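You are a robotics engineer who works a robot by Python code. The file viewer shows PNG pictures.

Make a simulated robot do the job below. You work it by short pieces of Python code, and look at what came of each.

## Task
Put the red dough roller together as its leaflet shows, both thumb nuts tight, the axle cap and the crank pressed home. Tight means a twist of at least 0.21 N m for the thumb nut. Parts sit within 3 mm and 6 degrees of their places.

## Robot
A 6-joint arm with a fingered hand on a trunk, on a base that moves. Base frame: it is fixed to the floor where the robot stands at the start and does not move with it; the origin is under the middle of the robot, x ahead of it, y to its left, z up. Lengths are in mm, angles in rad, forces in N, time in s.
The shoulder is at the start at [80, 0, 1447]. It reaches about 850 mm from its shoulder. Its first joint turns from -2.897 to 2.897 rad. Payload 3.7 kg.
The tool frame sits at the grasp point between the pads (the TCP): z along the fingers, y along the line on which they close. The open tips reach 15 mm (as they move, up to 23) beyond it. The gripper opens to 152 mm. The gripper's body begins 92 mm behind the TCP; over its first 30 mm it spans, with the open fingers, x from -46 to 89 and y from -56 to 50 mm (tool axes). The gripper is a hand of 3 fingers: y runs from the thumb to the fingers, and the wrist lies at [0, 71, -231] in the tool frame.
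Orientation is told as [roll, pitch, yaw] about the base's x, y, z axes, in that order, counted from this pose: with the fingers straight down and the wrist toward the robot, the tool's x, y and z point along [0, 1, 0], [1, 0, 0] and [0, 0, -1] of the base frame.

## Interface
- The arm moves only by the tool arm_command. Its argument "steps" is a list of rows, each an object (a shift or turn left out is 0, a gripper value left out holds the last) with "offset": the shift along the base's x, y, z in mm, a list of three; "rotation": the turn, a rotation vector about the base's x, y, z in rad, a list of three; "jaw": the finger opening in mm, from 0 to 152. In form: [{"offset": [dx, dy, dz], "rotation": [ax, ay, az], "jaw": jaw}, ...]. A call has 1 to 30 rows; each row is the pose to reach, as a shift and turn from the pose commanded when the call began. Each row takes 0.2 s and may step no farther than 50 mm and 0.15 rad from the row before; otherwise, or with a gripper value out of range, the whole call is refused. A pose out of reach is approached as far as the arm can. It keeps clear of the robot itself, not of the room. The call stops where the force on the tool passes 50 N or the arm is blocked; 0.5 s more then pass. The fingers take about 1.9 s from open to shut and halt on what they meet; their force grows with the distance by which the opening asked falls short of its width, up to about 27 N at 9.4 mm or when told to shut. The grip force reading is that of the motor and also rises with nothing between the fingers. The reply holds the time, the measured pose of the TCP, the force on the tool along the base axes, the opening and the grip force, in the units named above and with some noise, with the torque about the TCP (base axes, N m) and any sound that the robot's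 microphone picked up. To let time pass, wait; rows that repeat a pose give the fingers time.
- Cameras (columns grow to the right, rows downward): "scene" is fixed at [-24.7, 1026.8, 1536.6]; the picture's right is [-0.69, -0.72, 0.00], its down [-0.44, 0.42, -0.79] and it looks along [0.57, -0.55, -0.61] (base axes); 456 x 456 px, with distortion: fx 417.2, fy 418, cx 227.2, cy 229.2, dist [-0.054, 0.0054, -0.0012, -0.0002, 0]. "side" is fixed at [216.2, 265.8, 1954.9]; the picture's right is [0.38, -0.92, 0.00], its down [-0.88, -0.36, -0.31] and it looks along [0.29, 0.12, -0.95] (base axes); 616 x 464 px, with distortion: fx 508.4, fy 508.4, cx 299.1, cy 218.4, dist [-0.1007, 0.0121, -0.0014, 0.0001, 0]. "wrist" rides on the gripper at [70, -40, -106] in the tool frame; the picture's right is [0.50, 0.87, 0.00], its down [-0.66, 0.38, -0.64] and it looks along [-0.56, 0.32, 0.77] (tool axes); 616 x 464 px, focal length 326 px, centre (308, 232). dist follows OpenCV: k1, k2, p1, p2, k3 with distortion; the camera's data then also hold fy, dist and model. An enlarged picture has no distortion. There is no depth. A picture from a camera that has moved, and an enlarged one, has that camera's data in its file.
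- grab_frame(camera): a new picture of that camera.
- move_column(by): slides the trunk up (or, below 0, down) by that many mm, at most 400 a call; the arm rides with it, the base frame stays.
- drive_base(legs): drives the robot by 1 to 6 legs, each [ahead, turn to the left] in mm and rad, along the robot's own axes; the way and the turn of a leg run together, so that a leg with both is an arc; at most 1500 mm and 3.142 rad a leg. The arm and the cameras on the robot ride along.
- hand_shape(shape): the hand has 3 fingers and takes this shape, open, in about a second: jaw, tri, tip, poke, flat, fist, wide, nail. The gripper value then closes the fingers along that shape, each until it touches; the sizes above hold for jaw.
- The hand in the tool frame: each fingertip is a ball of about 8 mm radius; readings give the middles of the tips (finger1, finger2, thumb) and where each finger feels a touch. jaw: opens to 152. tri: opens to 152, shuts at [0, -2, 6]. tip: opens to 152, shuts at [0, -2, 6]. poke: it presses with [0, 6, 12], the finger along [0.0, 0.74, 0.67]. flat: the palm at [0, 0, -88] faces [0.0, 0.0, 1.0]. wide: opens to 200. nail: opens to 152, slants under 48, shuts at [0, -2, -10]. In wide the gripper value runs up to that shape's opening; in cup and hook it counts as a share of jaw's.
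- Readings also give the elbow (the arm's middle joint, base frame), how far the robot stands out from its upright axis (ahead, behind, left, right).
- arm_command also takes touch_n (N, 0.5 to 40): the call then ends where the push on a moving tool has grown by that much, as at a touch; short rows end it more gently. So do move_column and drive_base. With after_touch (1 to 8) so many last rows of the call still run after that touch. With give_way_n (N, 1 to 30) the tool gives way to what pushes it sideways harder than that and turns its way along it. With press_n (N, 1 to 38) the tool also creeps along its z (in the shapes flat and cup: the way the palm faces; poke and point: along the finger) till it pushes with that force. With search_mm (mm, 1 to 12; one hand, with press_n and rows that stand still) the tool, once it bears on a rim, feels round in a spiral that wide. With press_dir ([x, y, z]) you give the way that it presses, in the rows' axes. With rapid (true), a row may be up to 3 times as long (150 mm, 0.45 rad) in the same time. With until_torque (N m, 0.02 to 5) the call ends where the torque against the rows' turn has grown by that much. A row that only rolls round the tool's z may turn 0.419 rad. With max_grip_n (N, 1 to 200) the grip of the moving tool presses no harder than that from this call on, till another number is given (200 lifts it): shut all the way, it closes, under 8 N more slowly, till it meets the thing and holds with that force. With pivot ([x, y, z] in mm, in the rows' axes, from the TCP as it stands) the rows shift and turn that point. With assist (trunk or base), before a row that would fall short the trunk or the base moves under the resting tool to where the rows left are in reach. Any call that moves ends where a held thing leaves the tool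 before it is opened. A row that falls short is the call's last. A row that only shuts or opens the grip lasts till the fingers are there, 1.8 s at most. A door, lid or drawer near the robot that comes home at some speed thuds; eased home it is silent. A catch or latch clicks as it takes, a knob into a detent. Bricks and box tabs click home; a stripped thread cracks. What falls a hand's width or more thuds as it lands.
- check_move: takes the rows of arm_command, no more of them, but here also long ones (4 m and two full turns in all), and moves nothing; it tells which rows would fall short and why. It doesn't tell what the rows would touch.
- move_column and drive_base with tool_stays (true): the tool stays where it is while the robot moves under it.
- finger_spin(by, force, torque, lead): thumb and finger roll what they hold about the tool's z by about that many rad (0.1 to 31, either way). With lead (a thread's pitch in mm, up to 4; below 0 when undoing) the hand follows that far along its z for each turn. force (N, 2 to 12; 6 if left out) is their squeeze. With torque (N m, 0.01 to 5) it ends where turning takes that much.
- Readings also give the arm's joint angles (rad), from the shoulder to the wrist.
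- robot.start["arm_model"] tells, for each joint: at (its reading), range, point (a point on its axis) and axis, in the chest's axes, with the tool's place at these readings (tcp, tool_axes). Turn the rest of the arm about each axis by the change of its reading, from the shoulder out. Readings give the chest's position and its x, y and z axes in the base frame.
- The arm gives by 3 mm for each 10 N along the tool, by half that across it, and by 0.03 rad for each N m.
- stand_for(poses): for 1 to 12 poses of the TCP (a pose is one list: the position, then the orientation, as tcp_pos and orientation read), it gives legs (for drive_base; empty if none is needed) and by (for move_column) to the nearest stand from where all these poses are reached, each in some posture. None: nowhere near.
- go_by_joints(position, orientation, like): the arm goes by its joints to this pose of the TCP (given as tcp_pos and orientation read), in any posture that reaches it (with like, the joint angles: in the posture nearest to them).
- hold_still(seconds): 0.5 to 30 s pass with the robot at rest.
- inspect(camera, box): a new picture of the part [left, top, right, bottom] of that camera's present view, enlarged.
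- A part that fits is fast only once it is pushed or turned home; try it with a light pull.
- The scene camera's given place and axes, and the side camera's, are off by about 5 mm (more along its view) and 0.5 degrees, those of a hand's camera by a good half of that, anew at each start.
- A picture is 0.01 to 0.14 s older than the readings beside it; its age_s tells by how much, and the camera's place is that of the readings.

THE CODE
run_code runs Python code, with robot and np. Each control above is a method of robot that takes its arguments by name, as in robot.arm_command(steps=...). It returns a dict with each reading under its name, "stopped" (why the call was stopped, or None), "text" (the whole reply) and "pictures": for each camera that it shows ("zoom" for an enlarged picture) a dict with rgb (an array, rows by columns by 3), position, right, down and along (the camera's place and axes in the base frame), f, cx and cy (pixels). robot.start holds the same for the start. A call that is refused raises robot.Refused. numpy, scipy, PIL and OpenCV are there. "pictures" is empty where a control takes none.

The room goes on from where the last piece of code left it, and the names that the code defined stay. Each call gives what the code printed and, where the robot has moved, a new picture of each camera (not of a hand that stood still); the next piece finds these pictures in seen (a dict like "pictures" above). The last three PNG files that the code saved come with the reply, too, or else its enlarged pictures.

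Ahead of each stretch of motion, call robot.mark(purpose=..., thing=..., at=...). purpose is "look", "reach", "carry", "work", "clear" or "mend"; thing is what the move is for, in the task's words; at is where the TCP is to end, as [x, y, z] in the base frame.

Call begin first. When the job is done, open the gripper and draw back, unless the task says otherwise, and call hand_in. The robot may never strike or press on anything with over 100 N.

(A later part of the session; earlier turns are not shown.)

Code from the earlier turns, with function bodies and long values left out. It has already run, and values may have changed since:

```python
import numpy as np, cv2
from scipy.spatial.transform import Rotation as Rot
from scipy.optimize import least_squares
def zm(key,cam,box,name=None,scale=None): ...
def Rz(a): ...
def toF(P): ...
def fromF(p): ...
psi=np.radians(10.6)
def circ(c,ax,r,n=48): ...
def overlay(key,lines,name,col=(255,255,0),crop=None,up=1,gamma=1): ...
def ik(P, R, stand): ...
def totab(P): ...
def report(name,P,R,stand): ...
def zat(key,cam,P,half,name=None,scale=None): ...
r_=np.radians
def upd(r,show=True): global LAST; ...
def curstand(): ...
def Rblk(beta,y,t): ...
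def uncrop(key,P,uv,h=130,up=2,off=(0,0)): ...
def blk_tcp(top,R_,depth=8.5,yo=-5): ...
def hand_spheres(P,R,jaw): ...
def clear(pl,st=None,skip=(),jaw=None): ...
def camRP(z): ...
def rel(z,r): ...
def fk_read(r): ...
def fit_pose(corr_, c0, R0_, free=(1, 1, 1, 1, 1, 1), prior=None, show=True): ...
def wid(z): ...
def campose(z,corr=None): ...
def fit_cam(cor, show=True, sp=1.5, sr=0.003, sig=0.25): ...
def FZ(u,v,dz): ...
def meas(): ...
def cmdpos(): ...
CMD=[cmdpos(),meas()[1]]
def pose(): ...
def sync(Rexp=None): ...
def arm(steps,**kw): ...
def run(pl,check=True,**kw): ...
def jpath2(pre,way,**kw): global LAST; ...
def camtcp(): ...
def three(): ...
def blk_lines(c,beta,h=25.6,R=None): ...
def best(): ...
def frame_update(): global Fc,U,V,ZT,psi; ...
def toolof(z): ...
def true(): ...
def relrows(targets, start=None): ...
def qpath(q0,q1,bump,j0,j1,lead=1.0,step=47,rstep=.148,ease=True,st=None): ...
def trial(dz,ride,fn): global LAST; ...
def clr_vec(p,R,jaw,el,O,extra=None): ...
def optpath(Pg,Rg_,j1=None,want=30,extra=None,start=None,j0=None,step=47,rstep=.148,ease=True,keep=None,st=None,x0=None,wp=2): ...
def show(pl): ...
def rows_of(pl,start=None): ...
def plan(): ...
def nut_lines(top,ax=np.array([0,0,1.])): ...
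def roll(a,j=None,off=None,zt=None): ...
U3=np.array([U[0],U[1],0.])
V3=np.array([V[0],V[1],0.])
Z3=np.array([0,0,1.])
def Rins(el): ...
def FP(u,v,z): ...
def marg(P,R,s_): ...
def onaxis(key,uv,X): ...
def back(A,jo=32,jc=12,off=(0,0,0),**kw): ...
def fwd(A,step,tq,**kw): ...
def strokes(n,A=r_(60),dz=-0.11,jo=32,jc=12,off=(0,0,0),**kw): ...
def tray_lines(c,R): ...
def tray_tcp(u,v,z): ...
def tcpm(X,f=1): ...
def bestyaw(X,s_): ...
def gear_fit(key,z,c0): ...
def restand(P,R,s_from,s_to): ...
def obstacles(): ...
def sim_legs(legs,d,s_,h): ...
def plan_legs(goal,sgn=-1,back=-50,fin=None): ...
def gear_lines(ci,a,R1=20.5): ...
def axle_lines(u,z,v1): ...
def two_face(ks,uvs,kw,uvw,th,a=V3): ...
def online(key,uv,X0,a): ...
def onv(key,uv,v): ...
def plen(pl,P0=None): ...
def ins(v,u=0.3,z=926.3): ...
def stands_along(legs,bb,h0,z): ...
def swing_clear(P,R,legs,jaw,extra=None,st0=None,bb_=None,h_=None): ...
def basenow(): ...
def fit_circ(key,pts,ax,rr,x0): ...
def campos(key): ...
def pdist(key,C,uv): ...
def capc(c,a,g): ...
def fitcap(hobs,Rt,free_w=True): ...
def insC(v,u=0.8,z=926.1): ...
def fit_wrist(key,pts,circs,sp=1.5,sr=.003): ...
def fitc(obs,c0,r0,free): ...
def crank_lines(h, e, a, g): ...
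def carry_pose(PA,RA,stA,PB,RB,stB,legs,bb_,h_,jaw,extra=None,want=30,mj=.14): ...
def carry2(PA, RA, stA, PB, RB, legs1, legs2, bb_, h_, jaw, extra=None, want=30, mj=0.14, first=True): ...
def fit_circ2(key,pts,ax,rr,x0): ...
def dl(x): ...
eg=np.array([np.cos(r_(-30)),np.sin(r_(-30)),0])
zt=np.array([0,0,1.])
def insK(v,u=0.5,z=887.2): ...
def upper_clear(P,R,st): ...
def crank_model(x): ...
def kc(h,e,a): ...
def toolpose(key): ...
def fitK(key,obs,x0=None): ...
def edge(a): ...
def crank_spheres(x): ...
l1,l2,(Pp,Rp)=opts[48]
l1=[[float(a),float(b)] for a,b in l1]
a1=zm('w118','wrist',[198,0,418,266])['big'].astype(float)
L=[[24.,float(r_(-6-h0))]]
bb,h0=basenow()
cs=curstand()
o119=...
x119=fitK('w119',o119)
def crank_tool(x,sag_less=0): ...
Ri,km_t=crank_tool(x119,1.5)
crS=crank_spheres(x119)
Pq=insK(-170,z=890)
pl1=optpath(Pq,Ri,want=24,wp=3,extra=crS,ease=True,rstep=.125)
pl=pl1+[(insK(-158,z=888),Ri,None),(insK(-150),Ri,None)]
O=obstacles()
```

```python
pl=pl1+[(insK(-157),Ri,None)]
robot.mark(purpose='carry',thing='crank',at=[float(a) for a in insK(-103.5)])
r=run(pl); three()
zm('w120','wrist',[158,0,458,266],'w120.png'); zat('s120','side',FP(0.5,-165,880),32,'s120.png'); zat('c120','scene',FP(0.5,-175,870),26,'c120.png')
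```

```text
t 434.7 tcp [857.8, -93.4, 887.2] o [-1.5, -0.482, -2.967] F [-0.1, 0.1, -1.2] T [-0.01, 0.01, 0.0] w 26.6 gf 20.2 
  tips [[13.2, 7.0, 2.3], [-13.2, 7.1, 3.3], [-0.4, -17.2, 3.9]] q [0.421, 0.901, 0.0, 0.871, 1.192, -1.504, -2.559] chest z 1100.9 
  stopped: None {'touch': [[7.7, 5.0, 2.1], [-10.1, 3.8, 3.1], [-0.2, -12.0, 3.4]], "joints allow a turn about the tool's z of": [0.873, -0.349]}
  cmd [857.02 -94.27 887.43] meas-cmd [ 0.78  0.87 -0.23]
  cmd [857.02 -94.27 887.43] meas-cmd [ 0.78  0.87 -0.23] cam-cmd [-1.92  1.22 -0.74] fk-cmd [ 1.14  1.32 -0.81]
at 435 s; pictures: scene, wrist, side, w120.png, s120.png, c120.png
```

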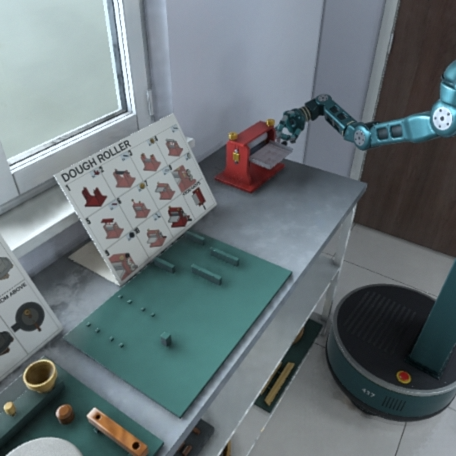

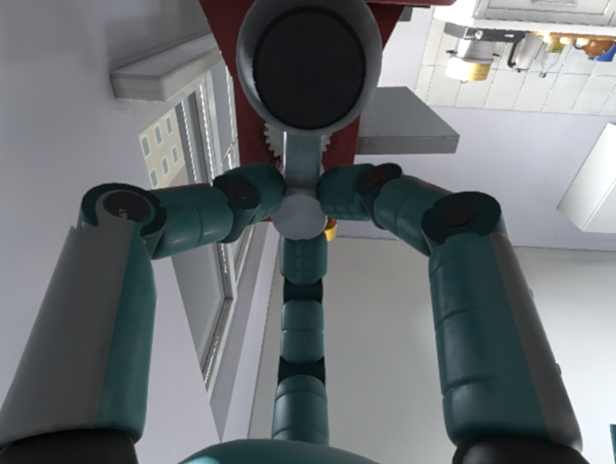

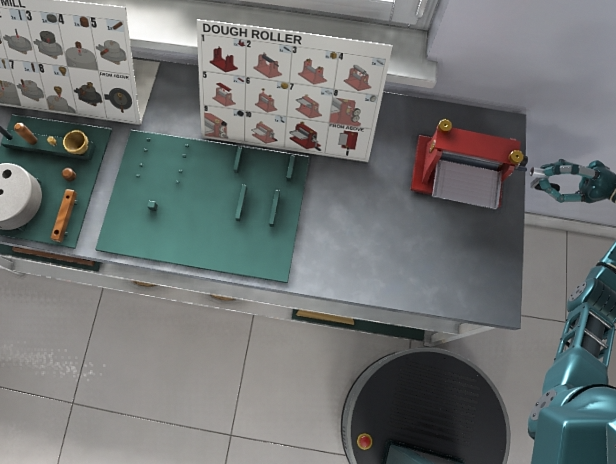

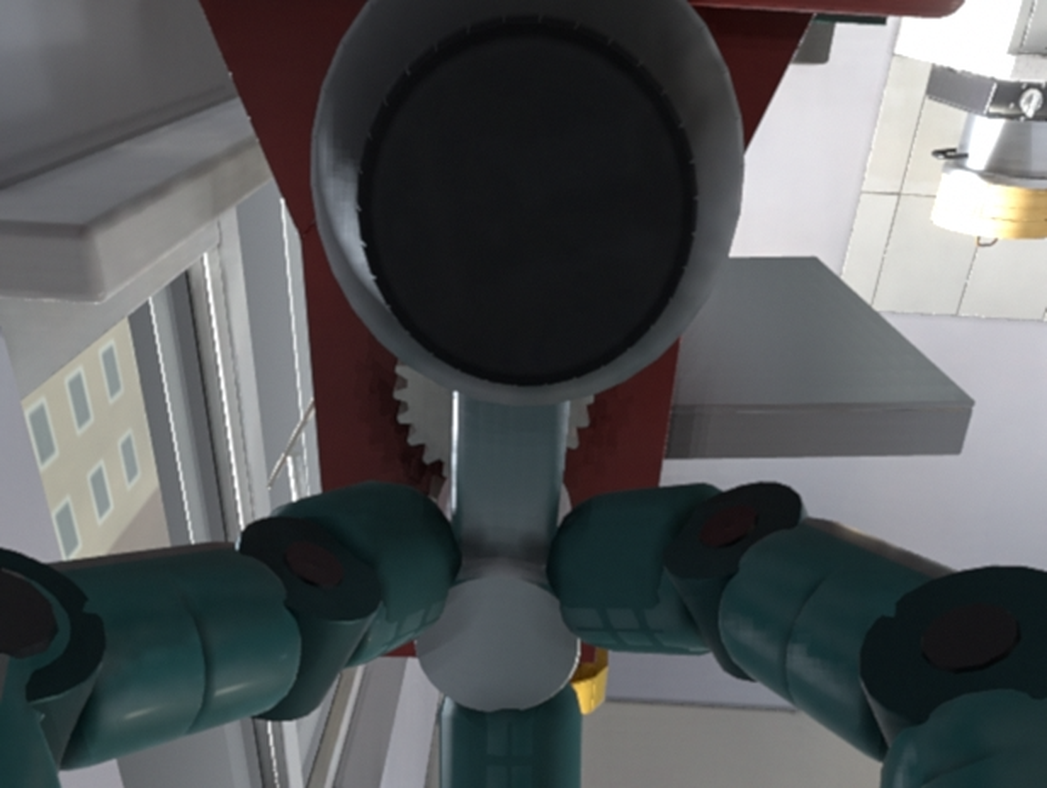

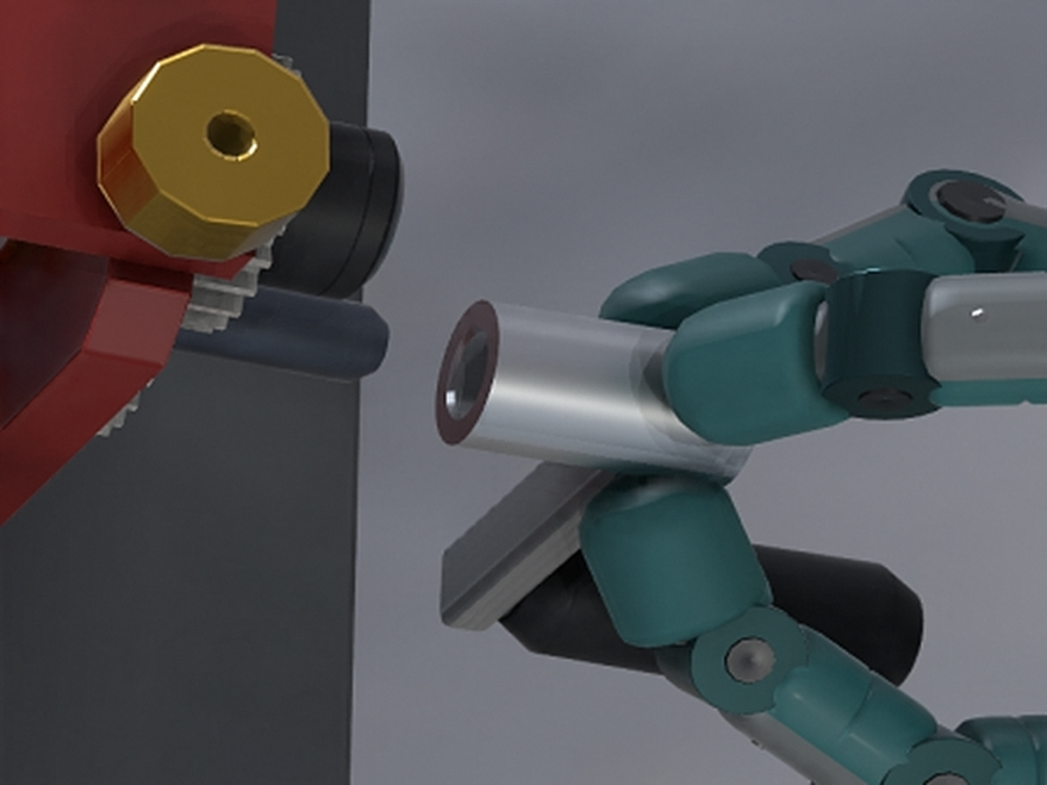

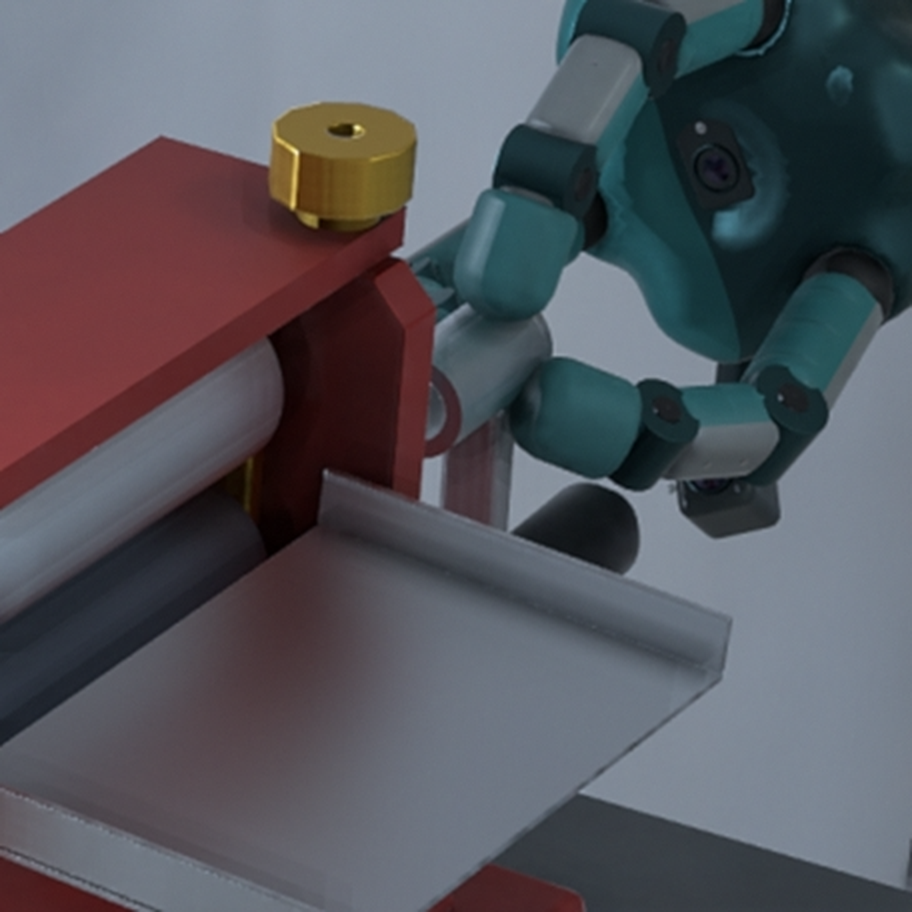

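```python
zat('s121','side',FP(0.5,-160,887),17,'s121.png'); zat('c121','scene',FP(0.5,-172,885),12,'c121.png')
o120={'hub':[(417,645),(579,650),(498,576),(498,711),(442,596),(440,692),(556,692)],'sh':[(311,170),(744,165),(527,404),(360,320),(700,305),(720,45),(335,50)],'top':[(359,200),(698,200),(527,385),(530,16),(408,73),(660,72),(405,328),(650,328)]}
x120=fitK('w120',o120)
h,e,a=crank_model(x120); Rm=meas()[1]
print('axis F',(Rm@a)@Rz(psi),'arm F',(Rm@e)@Rz(psi),'mouth',toF(meas()[0]+Rm@(h+a*39)))
P,Rt=toolpose('w120'); print('axis F',(Rt@a)@Rz(psi),'arm F',(Rt@e)@Rz(psi),'mouth',toF(P+Rt@(h+a*39)))
```

```text
w120 hub top [-0.91 -2.51 -6.08] sag 2.3 side 2.1 spin 1.3 res 1.57
axis F [ 0.02  1.   -0.02] arm F [ 0.02 -0.02 -1.  ] mouth [   1.96 -156.11  886.4 ]
axis F [ 0.01  1.   -0.02] arm F [ 0.02 -0.02 -1.  ] mouth [  -0.69 -155.28  885.96]
at 435 s; pictures: s121.png, c121.png
```

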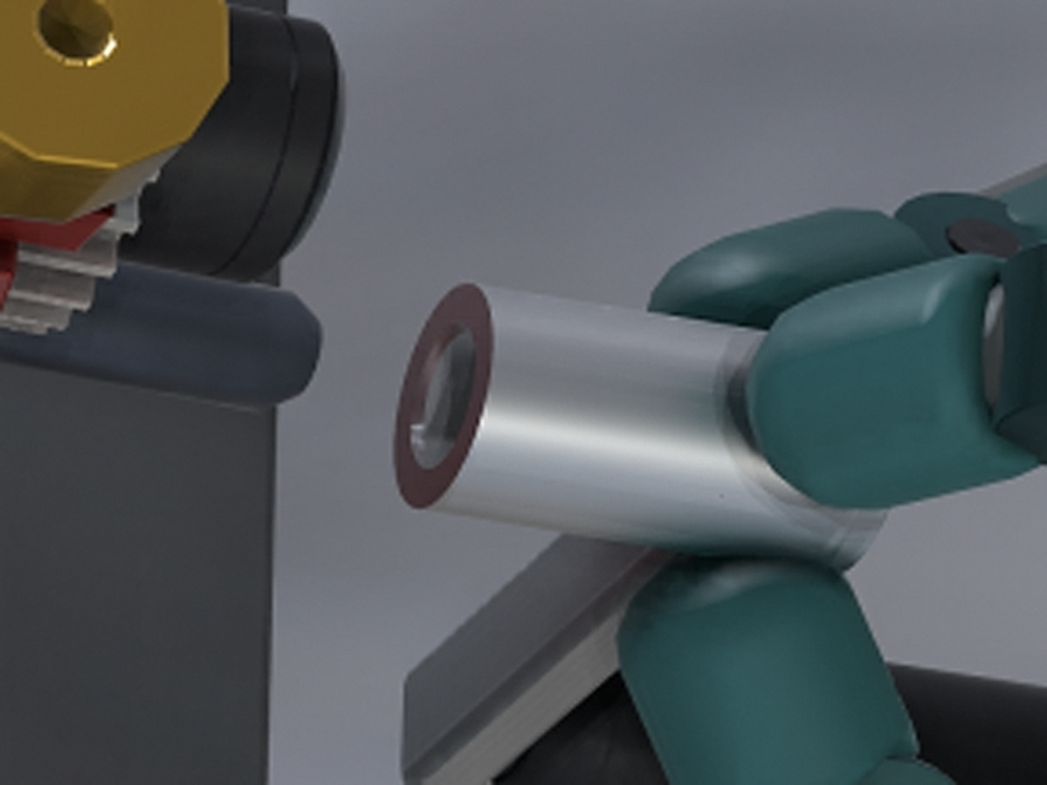

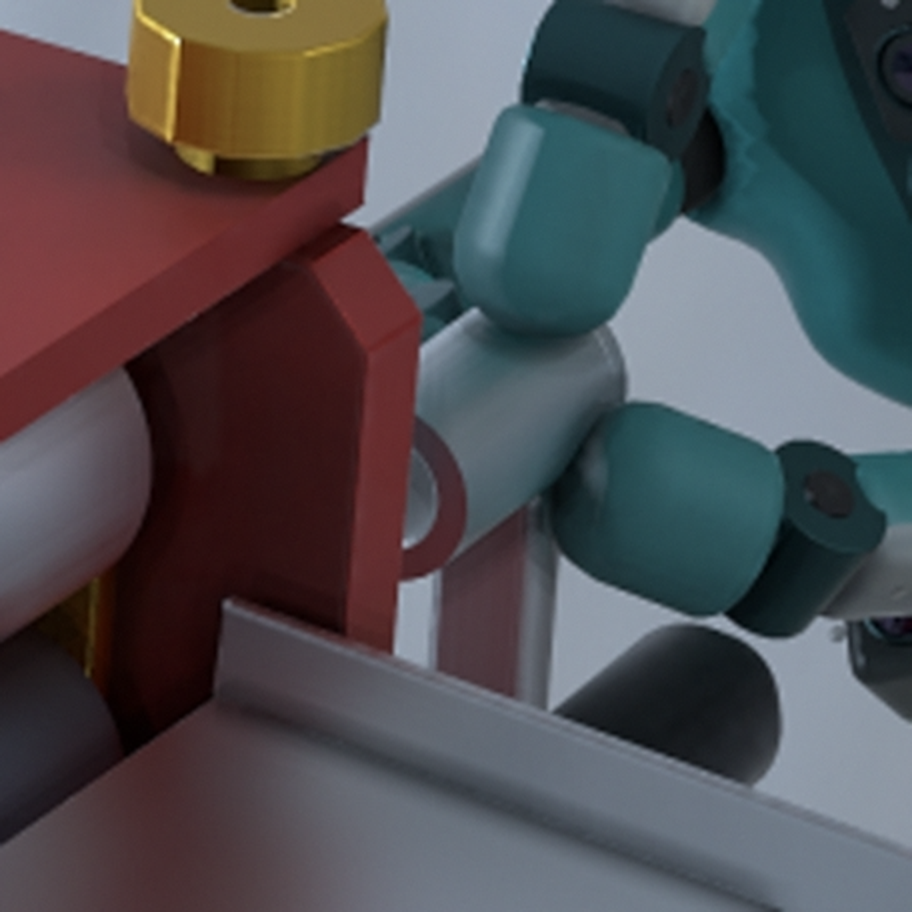

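```python
ow={'s121':{'mouth':[(470,282),(418,509),(394,455),(493,335),(477,430),(412,355)],'bore':[(461,324),(427,470),(411,432),(476,358)],'hub':[(885,515),(848,572)]},
    'c121':{'mouth':[(415,416),(467,510),(400,581),(450,555),(452,452)],'bore':[(412,449),(439,505),(403,548)],'hub':[(626,385),(612,328)],'sh':[(780,715),(750,645),(760,775)]},
    's120':{'top':[(922,630)],'sh':[(880,563),(885,676)]}}
del ow['s120']['sh']
def world_crank(x):
    R=Rot.from_rotvec(Rz(psi)@x[3:6]).as_matrix(); a=R@V3; e=R@(-Z3); m=fromF(x[:3]); return m-a*39,e,a
def fitW(ow,x0,prior=None,w=0):
    def res(x):
        C=kc(*world_crank(x)); r=[pdist(k,C[n],uv) for k,o in ow.items() for n,p in o.items() for uv in p]
        return np.r_[r,(x[3:]-(prior if prior is not None else 0))*w]
    s=least_squares(res,x0,x_scale=[1,1,1,.02,.02,.02],loss='soft_l1',f_scale=2); h,e,a=world_crank(s.x)
    print('mouth',s.x[:3].round(2),'axis',(a@Rz(psi)*1000).round(),'arm',(e@Rz(psi)*1000).round(),'res',np.abs(s.fun).mean().round(2)); return s.x
xw=fitW(ow,np.r_[0,-156,886,0,0,0])
print('wrist: axis',((Rt@a)@Rz(psi)*1000).round(),'arm',((Rt@e)@Rz(psi)*1000).round())
# the axle in the side view
def res(x): return [pdist('s121',circ(FP(x[0],-137,887.2),V3,6,96),(290,291)),pdist('s121',circ(FP(x[0],-137,887.2),V3,6,96),(262,407))]
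print('axle u in side view',least_squares(res,[0.3]).x)
L=list(kc(*world_crank(xw)).values())+[circ(FP(0.3,v,887.2),V3,rr) for v,rr in ((-139.3,4),(-137,6),(-120,6))]
for k in ('s121','c121','s120'): overlay(k,L,'o_%s.png'%k)
```

```text
mouth [  -1.65 -152.93  887.61] axis [ -25. 1000.  -14.] arm [   -2.   -15. -1000.] res 2.01
wrist: axis [  14. 1000.  -20.] arm [   17.   -20. -1000.]
axle u in side view [-0.04]
at 435 s; pictures: o_s121.png, o_c121.png, o_s120.png
```

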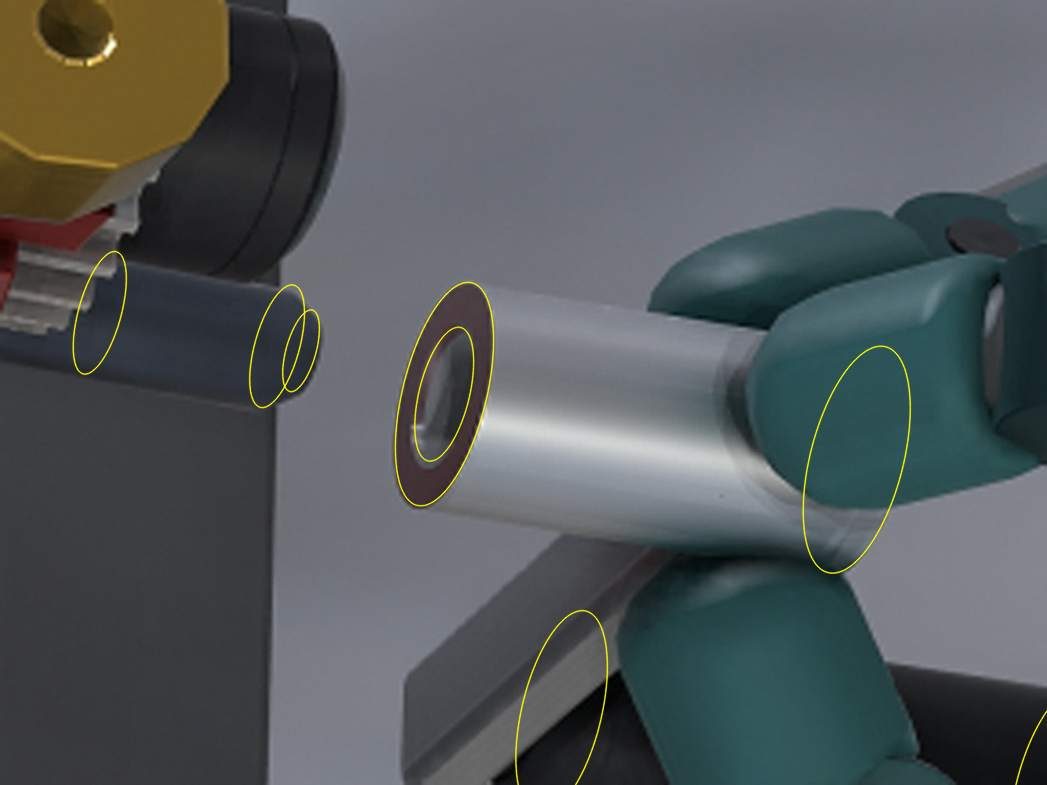

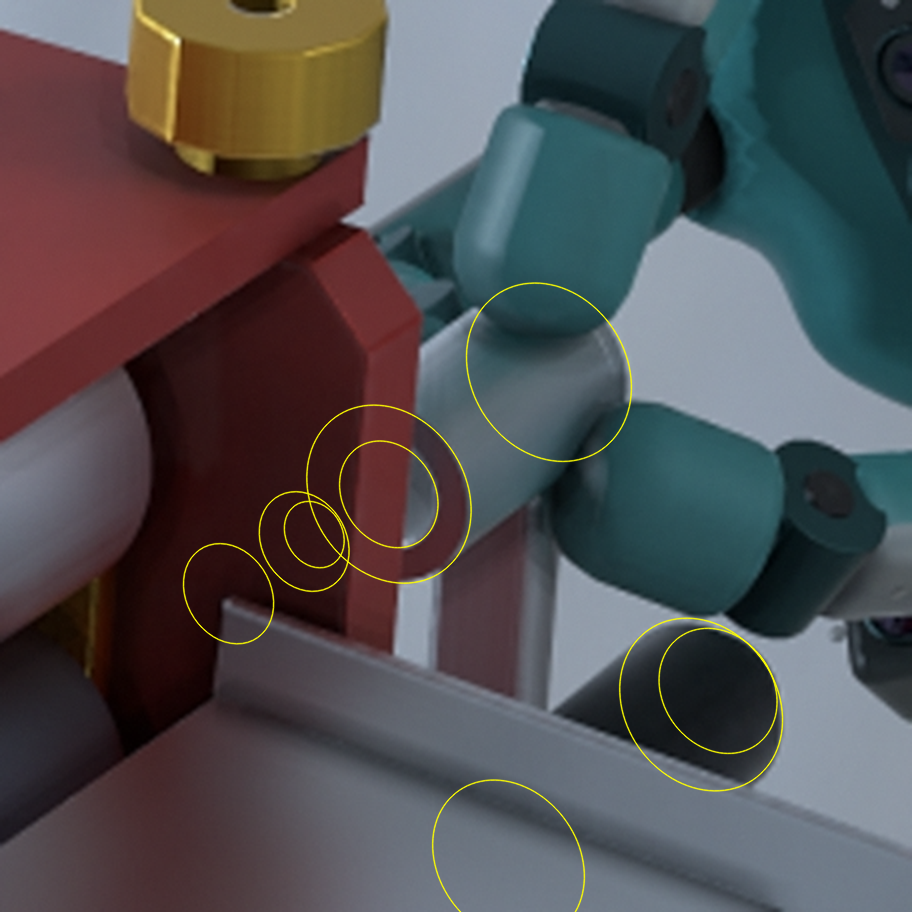

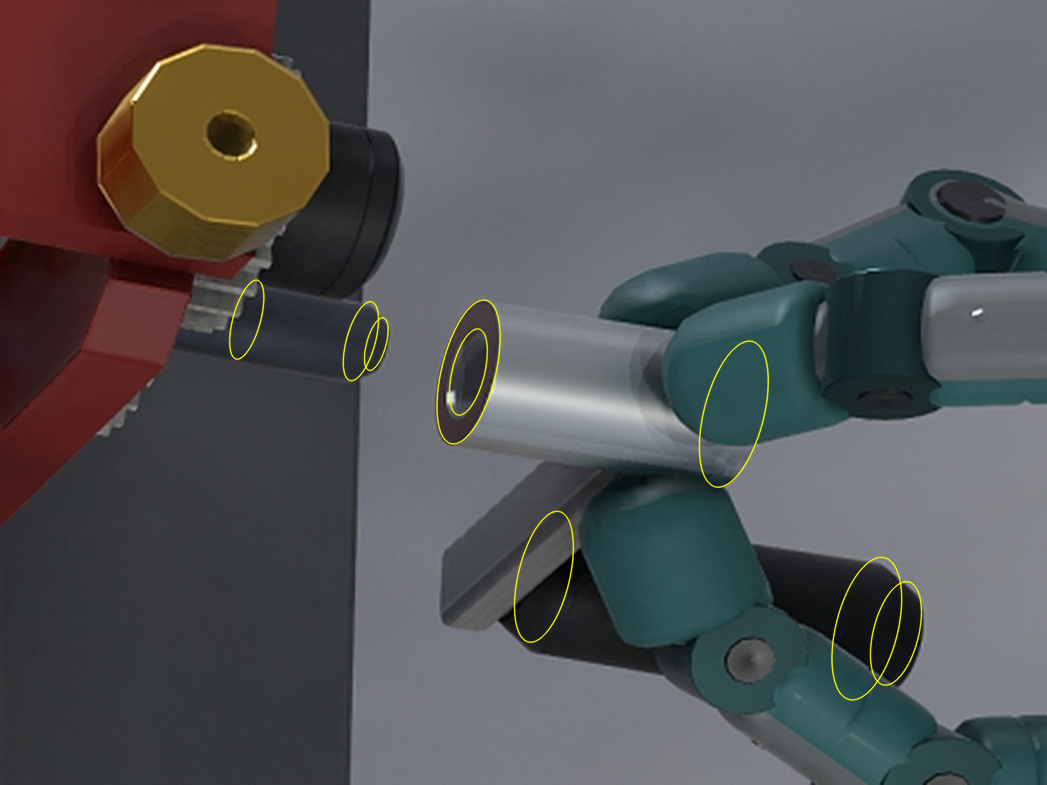

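```python
def about(mouth_w,shiftF,rotF):
    # new TCP pose after shifting and turning about the mouth (frame axes)
    Rv=Rz(psi)@np.array(rotF); R=Rot.from_rotvec(Rv).as_matrix(); lever=mouth_w-meas()[0]
    return {'offset':(Rz(psi)@np.array(shiftF)+lever-R@lever).round(2).tolist(),'rotation':Rv.round(5).tolist()}
m=fromF(xw[:3])
rows=[about(m,[1.5,4,-.2],[.016,0,-.02]),about(m,[1.5,8.5,-.2],[.016,0,-.02])]
r=arm(rows); three()
zat('s122','side',FP(0.5,-160,887),17,'s122.png'); zat('c122','scene',FP(0.5,-172,885),12,'c122.png'); zm('w122','wrist',[158,0,458,266],'w122.png')
```

```text
t 435.6 tcp [857.2, -85.6, 888.1] o [-1.512, -0.481, -2.978] F [-0.2, -1.2, -1.1] T [0.01, 0.01, 0.01] w 26.6 gf 20.3 
  tips [[13.2, 7.0, 2.3], [-13.2, 7.1, 3.3], [-0.4, -17.2, 3.9]] q [0.41, 0.867, 0.0, 0.927, 1.196, -1.485, -2.522] chest z 1100.9 
  stopped: None {'touch': [[8.6, 4.5, 1.4], [-10.0, 4.3, 2.6], [-0.2, -11.2, 3.4]], "joints allow a turn about the tool's z of": [0.873, -0.349]}
  cmd [856.3  -85.74 886.66] meas-cmd [0.9  0.14 1.44]
  cmd [856.3  -85.74 886.66] meas-cmd [0.9  0.14 1.44] cam-cmd [1.98 1.24 0.14] fk-cmd [ 1.2   0.82 -0.64]
at 436 s; pictures: scene, wrist, side, s122.png, c122.png, w122.png
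```

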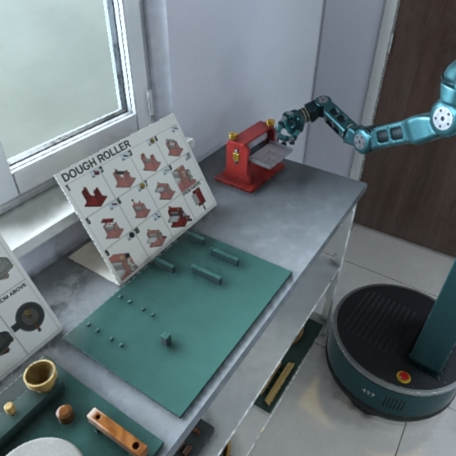

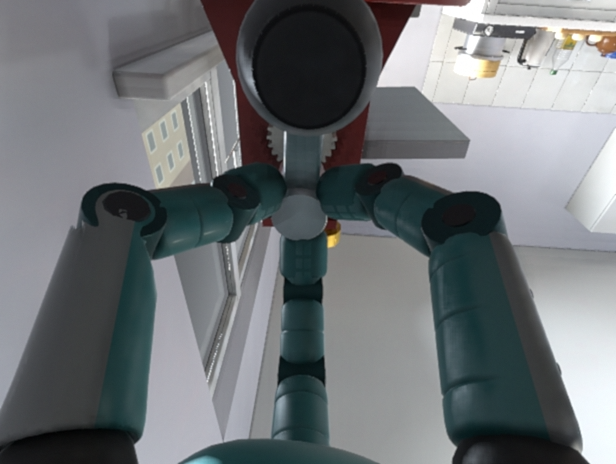

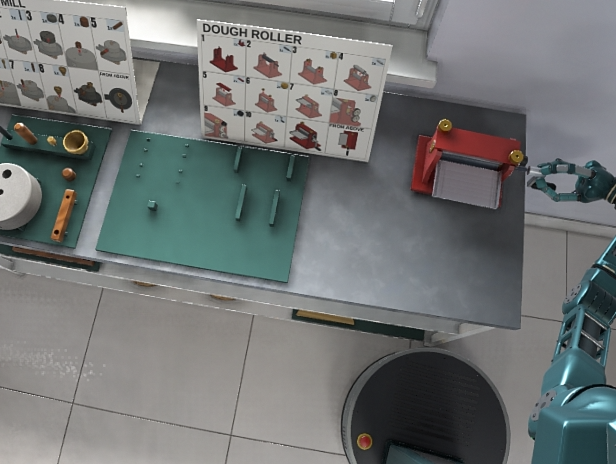

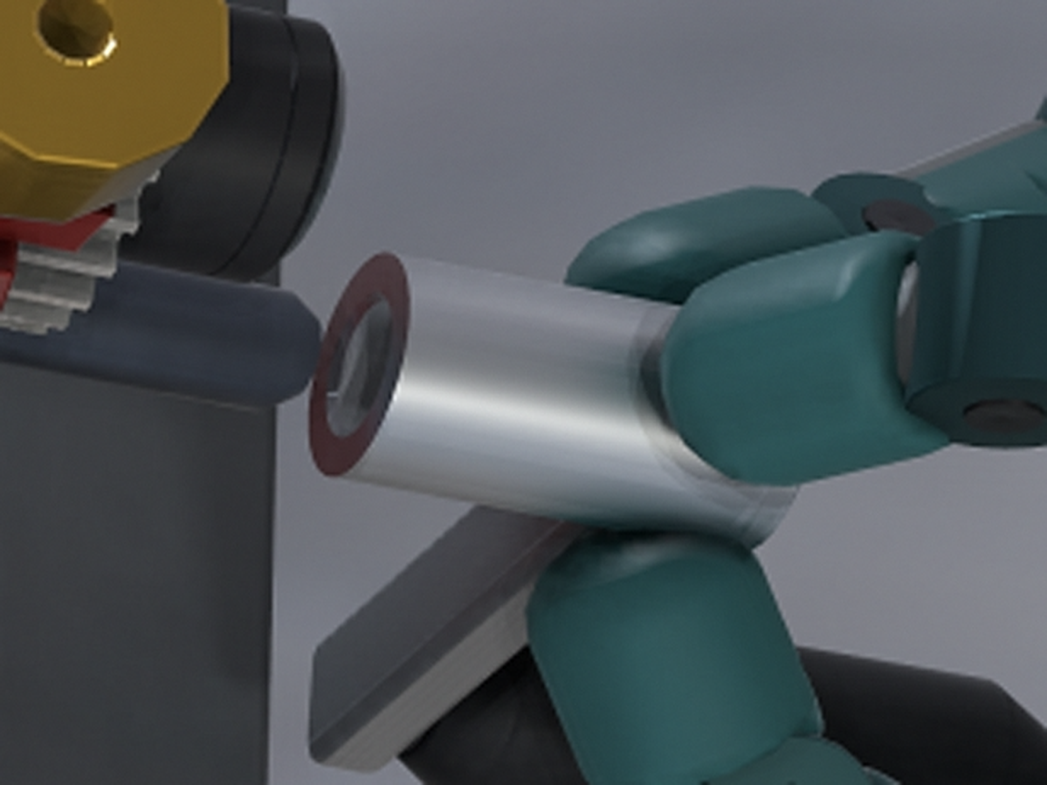

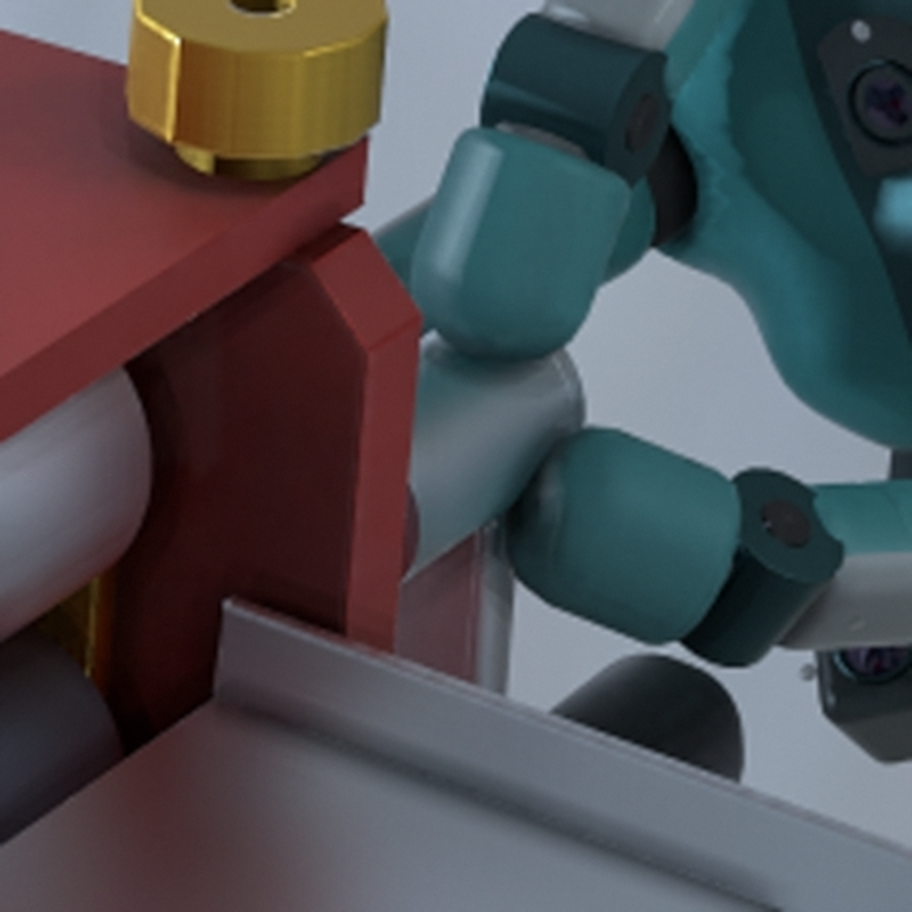

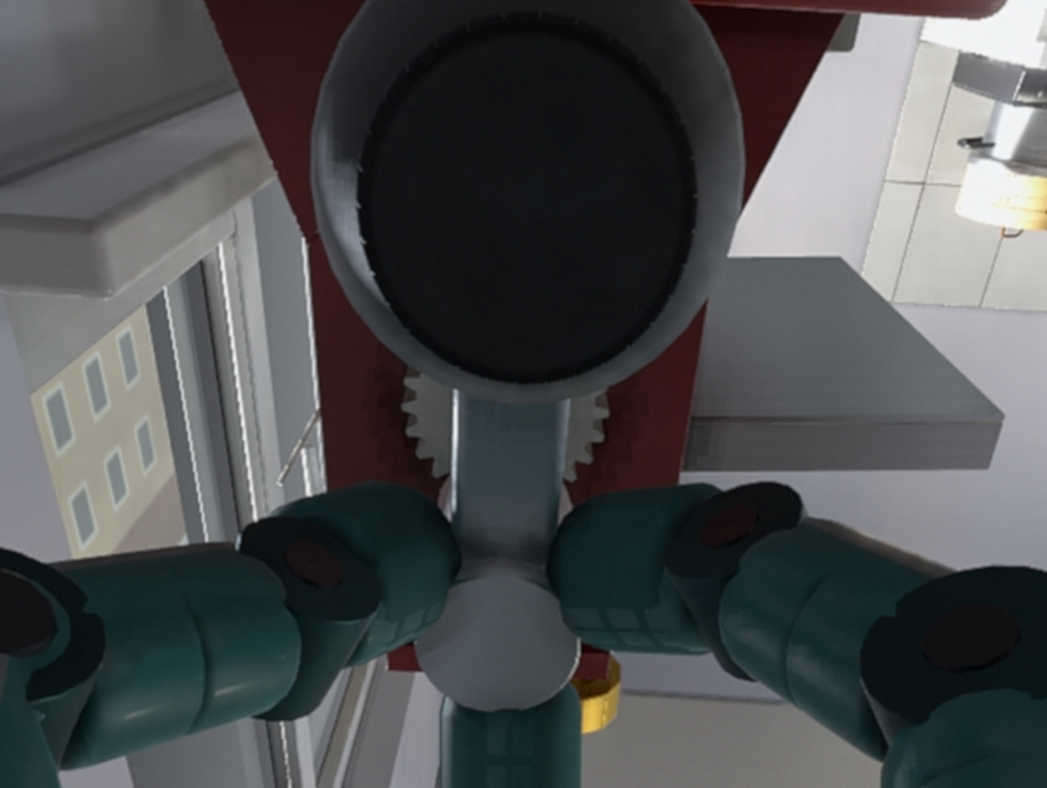

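```python
ow={'s122':{'mouth':[(387,251),(333,477),(309,423),(410,304),(394,399),(328,323)],'bore':[(378,293),(342,438),(326,400),(393,327)],'hub':[(797,490),(759,547)]},
    'c122':{'mouth':[(418,530),(410,484),(403,578)],'hub':[(584,410),(569,353)],'sh':[(744,750),(714,678),(665,655)]}}
xw=fitW(ow,np.r_[0,-144,887,0,0,0],w=30)
L=list(kc(*world_crank(xw)).values())+[circ(FP(0,v,887.2),V3,rr) for v,rr in ((-139.3,4),(-137,6),(-120,6))]
for k in ('s122','c122'): overlay(k,L,'o_%s.png'%k)
print('lowest point of handle',toF(kc(*world_crank(xw))['sh'].T[:,np.argmin(kc(*world_crank(xw))['sh'][:,2])]))
```

```text
mouth [   0.1  -144.86  887.43] axis [ -10. 1000.   -1.] arm [   -8.    -1. -1000.] res 2.1
lowest point of handle [   0.46 -233.76  812.34]
at 436 s; pictures: o_s122.png, o_c122.png
```

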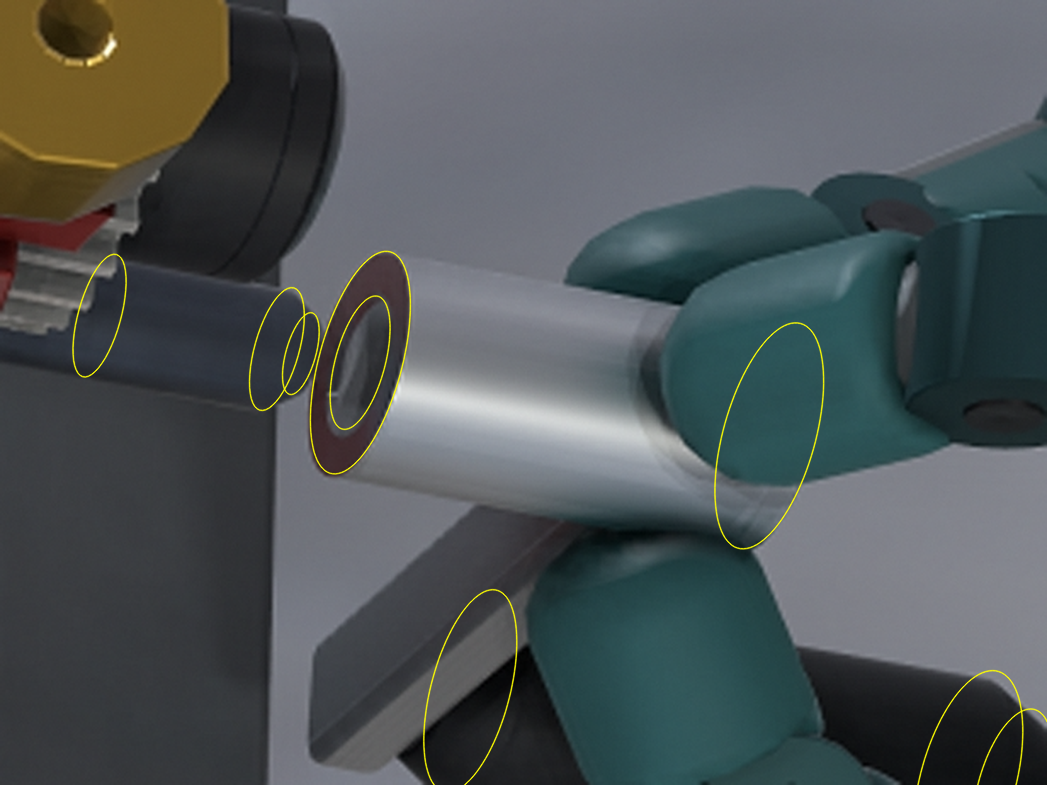

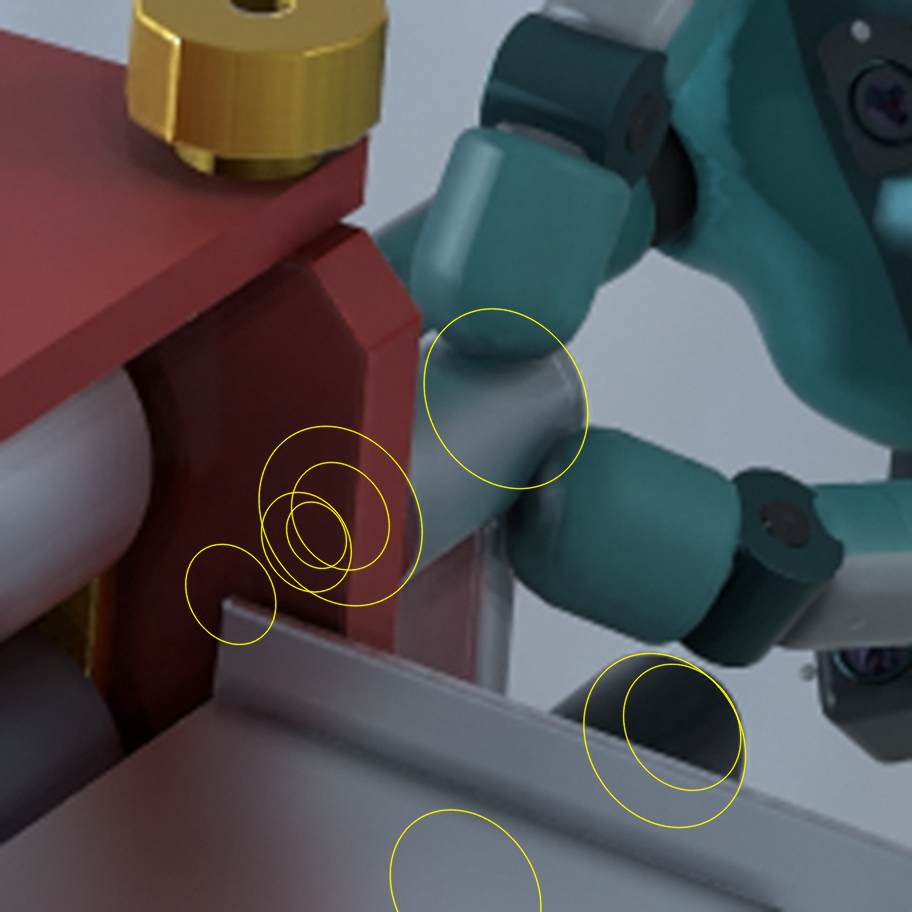

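```python
P00=CMD[0].copy(); m00=meas()[0]
robot.mark(purpose='work',thing='crank',at=[float(a) for a in CMD[0]+V3*41.5])
rows=[{'offset':list(map(float,V3*d))} for d in (4,8,13,18,23,28,33,37,40)]
r=arm(rows,touch_n=6); print('moved cmd',(CMD[0]-P00)@Rz(psi),'meas',(meas()[0]-m00)@Rz(psi),'F',np.array(r['contact_force'])@Rz(psi))
zat('s123','side',FP(0.5,-130,895),22,'s123.png'); zm('w123','wrist',[158,0,458,266],'w123.png')
```

```text
t 437.9 tcp [851.0, -47.9, 885.6] o [-1.518, -0.48, -2.978] F [2.1, -0.8, -5.9] T [-0.04, 0.02, -0.04] w 26.6 gf 20.2 
  tips [[13.2, 7.0, 2.3], [-13.2, 7.1, 3.3], [-0.4, -17.2, 3.9]] q [0.347, 0.792, 0.0, 1.079, 1.173, -1.454, -2.429] chest z 1101.8 
  stopped: None {'touch': [[8.0, 5.1, 2.0], [-9.5, 4.6, 3.0], [-1.0, -12.2, 2.9]], "joints allow a turn about the tool's z of": [1.222, -0.524]}
  cmd [848.69 -46.47 886.64] meas-cmd [ 2.31 -1.43 -1.04]
moved cmd [-0.14 40.   -0.02] meas [ 0.95 38.19 -2.5 ] F [ 1.91 -1.18 -5.9 ]
at 438 s; pictures: scene, wrist, side, s123.png, w123.png
```

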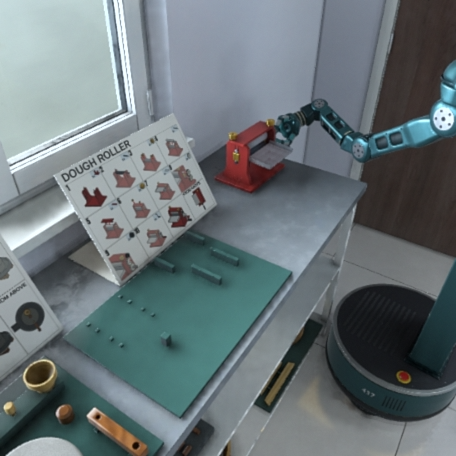

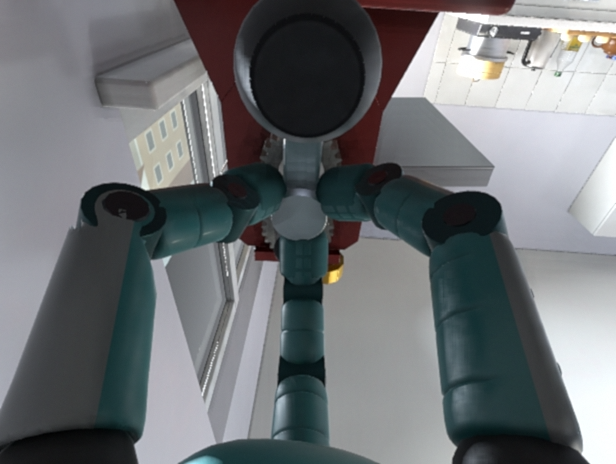

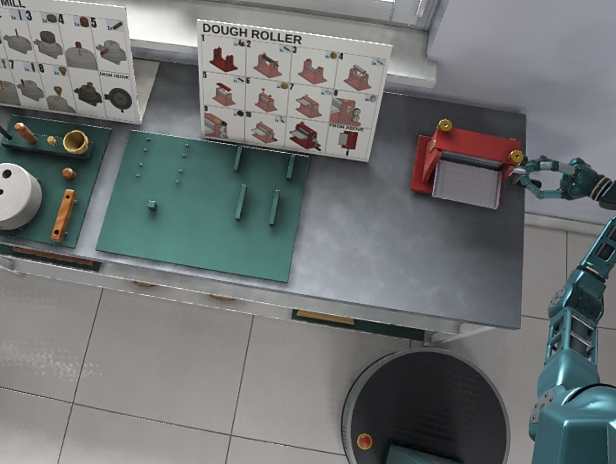

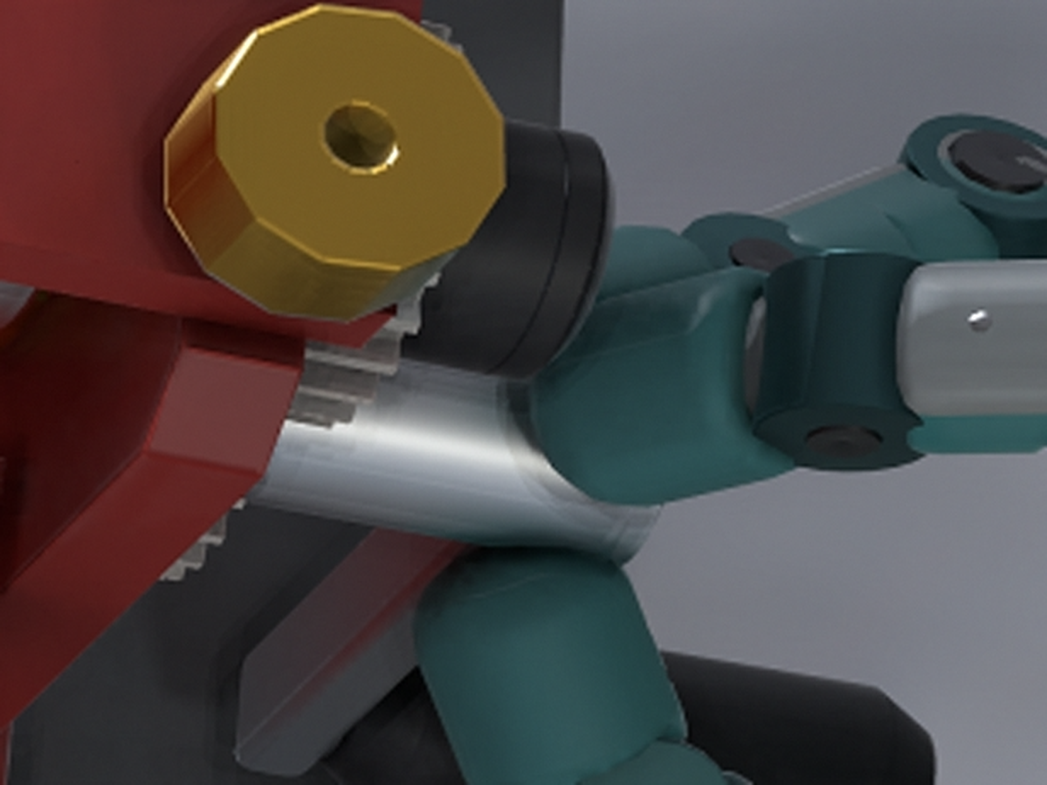

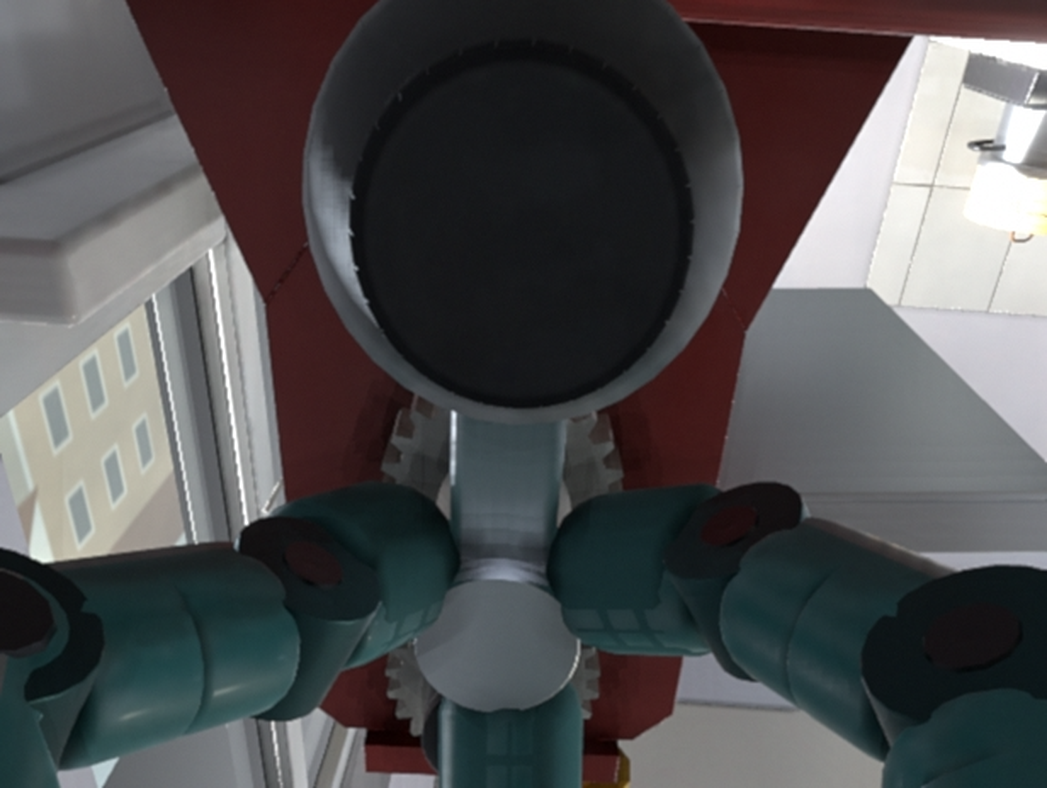

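```python
P00=CMD[0].copy(); m00=meas()[0]
robot.mark(purpose='work',thing='crank',at=[float(a) for a in CMD[0]+V3*3])
rows=[{'offset':list(map(float,V3*d-Z3*1.2+U3*.4))} for d in (2,4,6,8,10)]
r=arm(rows,touch_n=15); print('moved cmd',(CMD[0]-P00)@Rz(psi),'meas',(meas()[0]-m00)@Rz(psi),'F',np.array(r['contact_force'])@Rz(psi)); print(r['text'][-120:])
zat('s124','side',FP(0.5,-130,895),22,'s124.png'); zm('w124','wrist',[158,0,458,266],'w124.png')
```

```text
t 439.4 tcp [851.3, -45.4, 885.6] o [-1.516, -0.476, -2.984] F [2.1, -13.4, -3.5] T [0.03, 0.0, -0.04] w 26.9 gf 20.5 
  tips [[13.2, 7.0, 2.3], [-13.4, 7.0, 1.9], [-0.4, -17.2, 3.9]] q [0.335, 0.784, 0.0, 1.093, 1.168, -1.442, -2.421] chest z 1101.1 
  stopped: None {'touch': [[8.1, 4.8, 3.2], [-9.0, 3.6, 2.7], [-0.4, -11.5, 2.7]], "joints allow a turn about the tool's z of": [1.222, -0.524], 'heard': 'snap'}
  cmd [847.47 -36.36 885.24] meas-cmd [ 3.83 -9.04  0.36]
moved cmd [ 0.68 10.17 -1.4 ] meas [0.76 2.4  0.  ] F [ -0.44 -13.56  -3.5 ]
5, -181.4, 1101.1]
chest axes: [[0.9922, 0.1248, -0.0008], [-0.1248, 0.9922, 0.0022], [0.001, -0.0021, 1.0]]
heard: snap
at 439 s; pictures: scene, wrist, side, s124.png, w124.png
```

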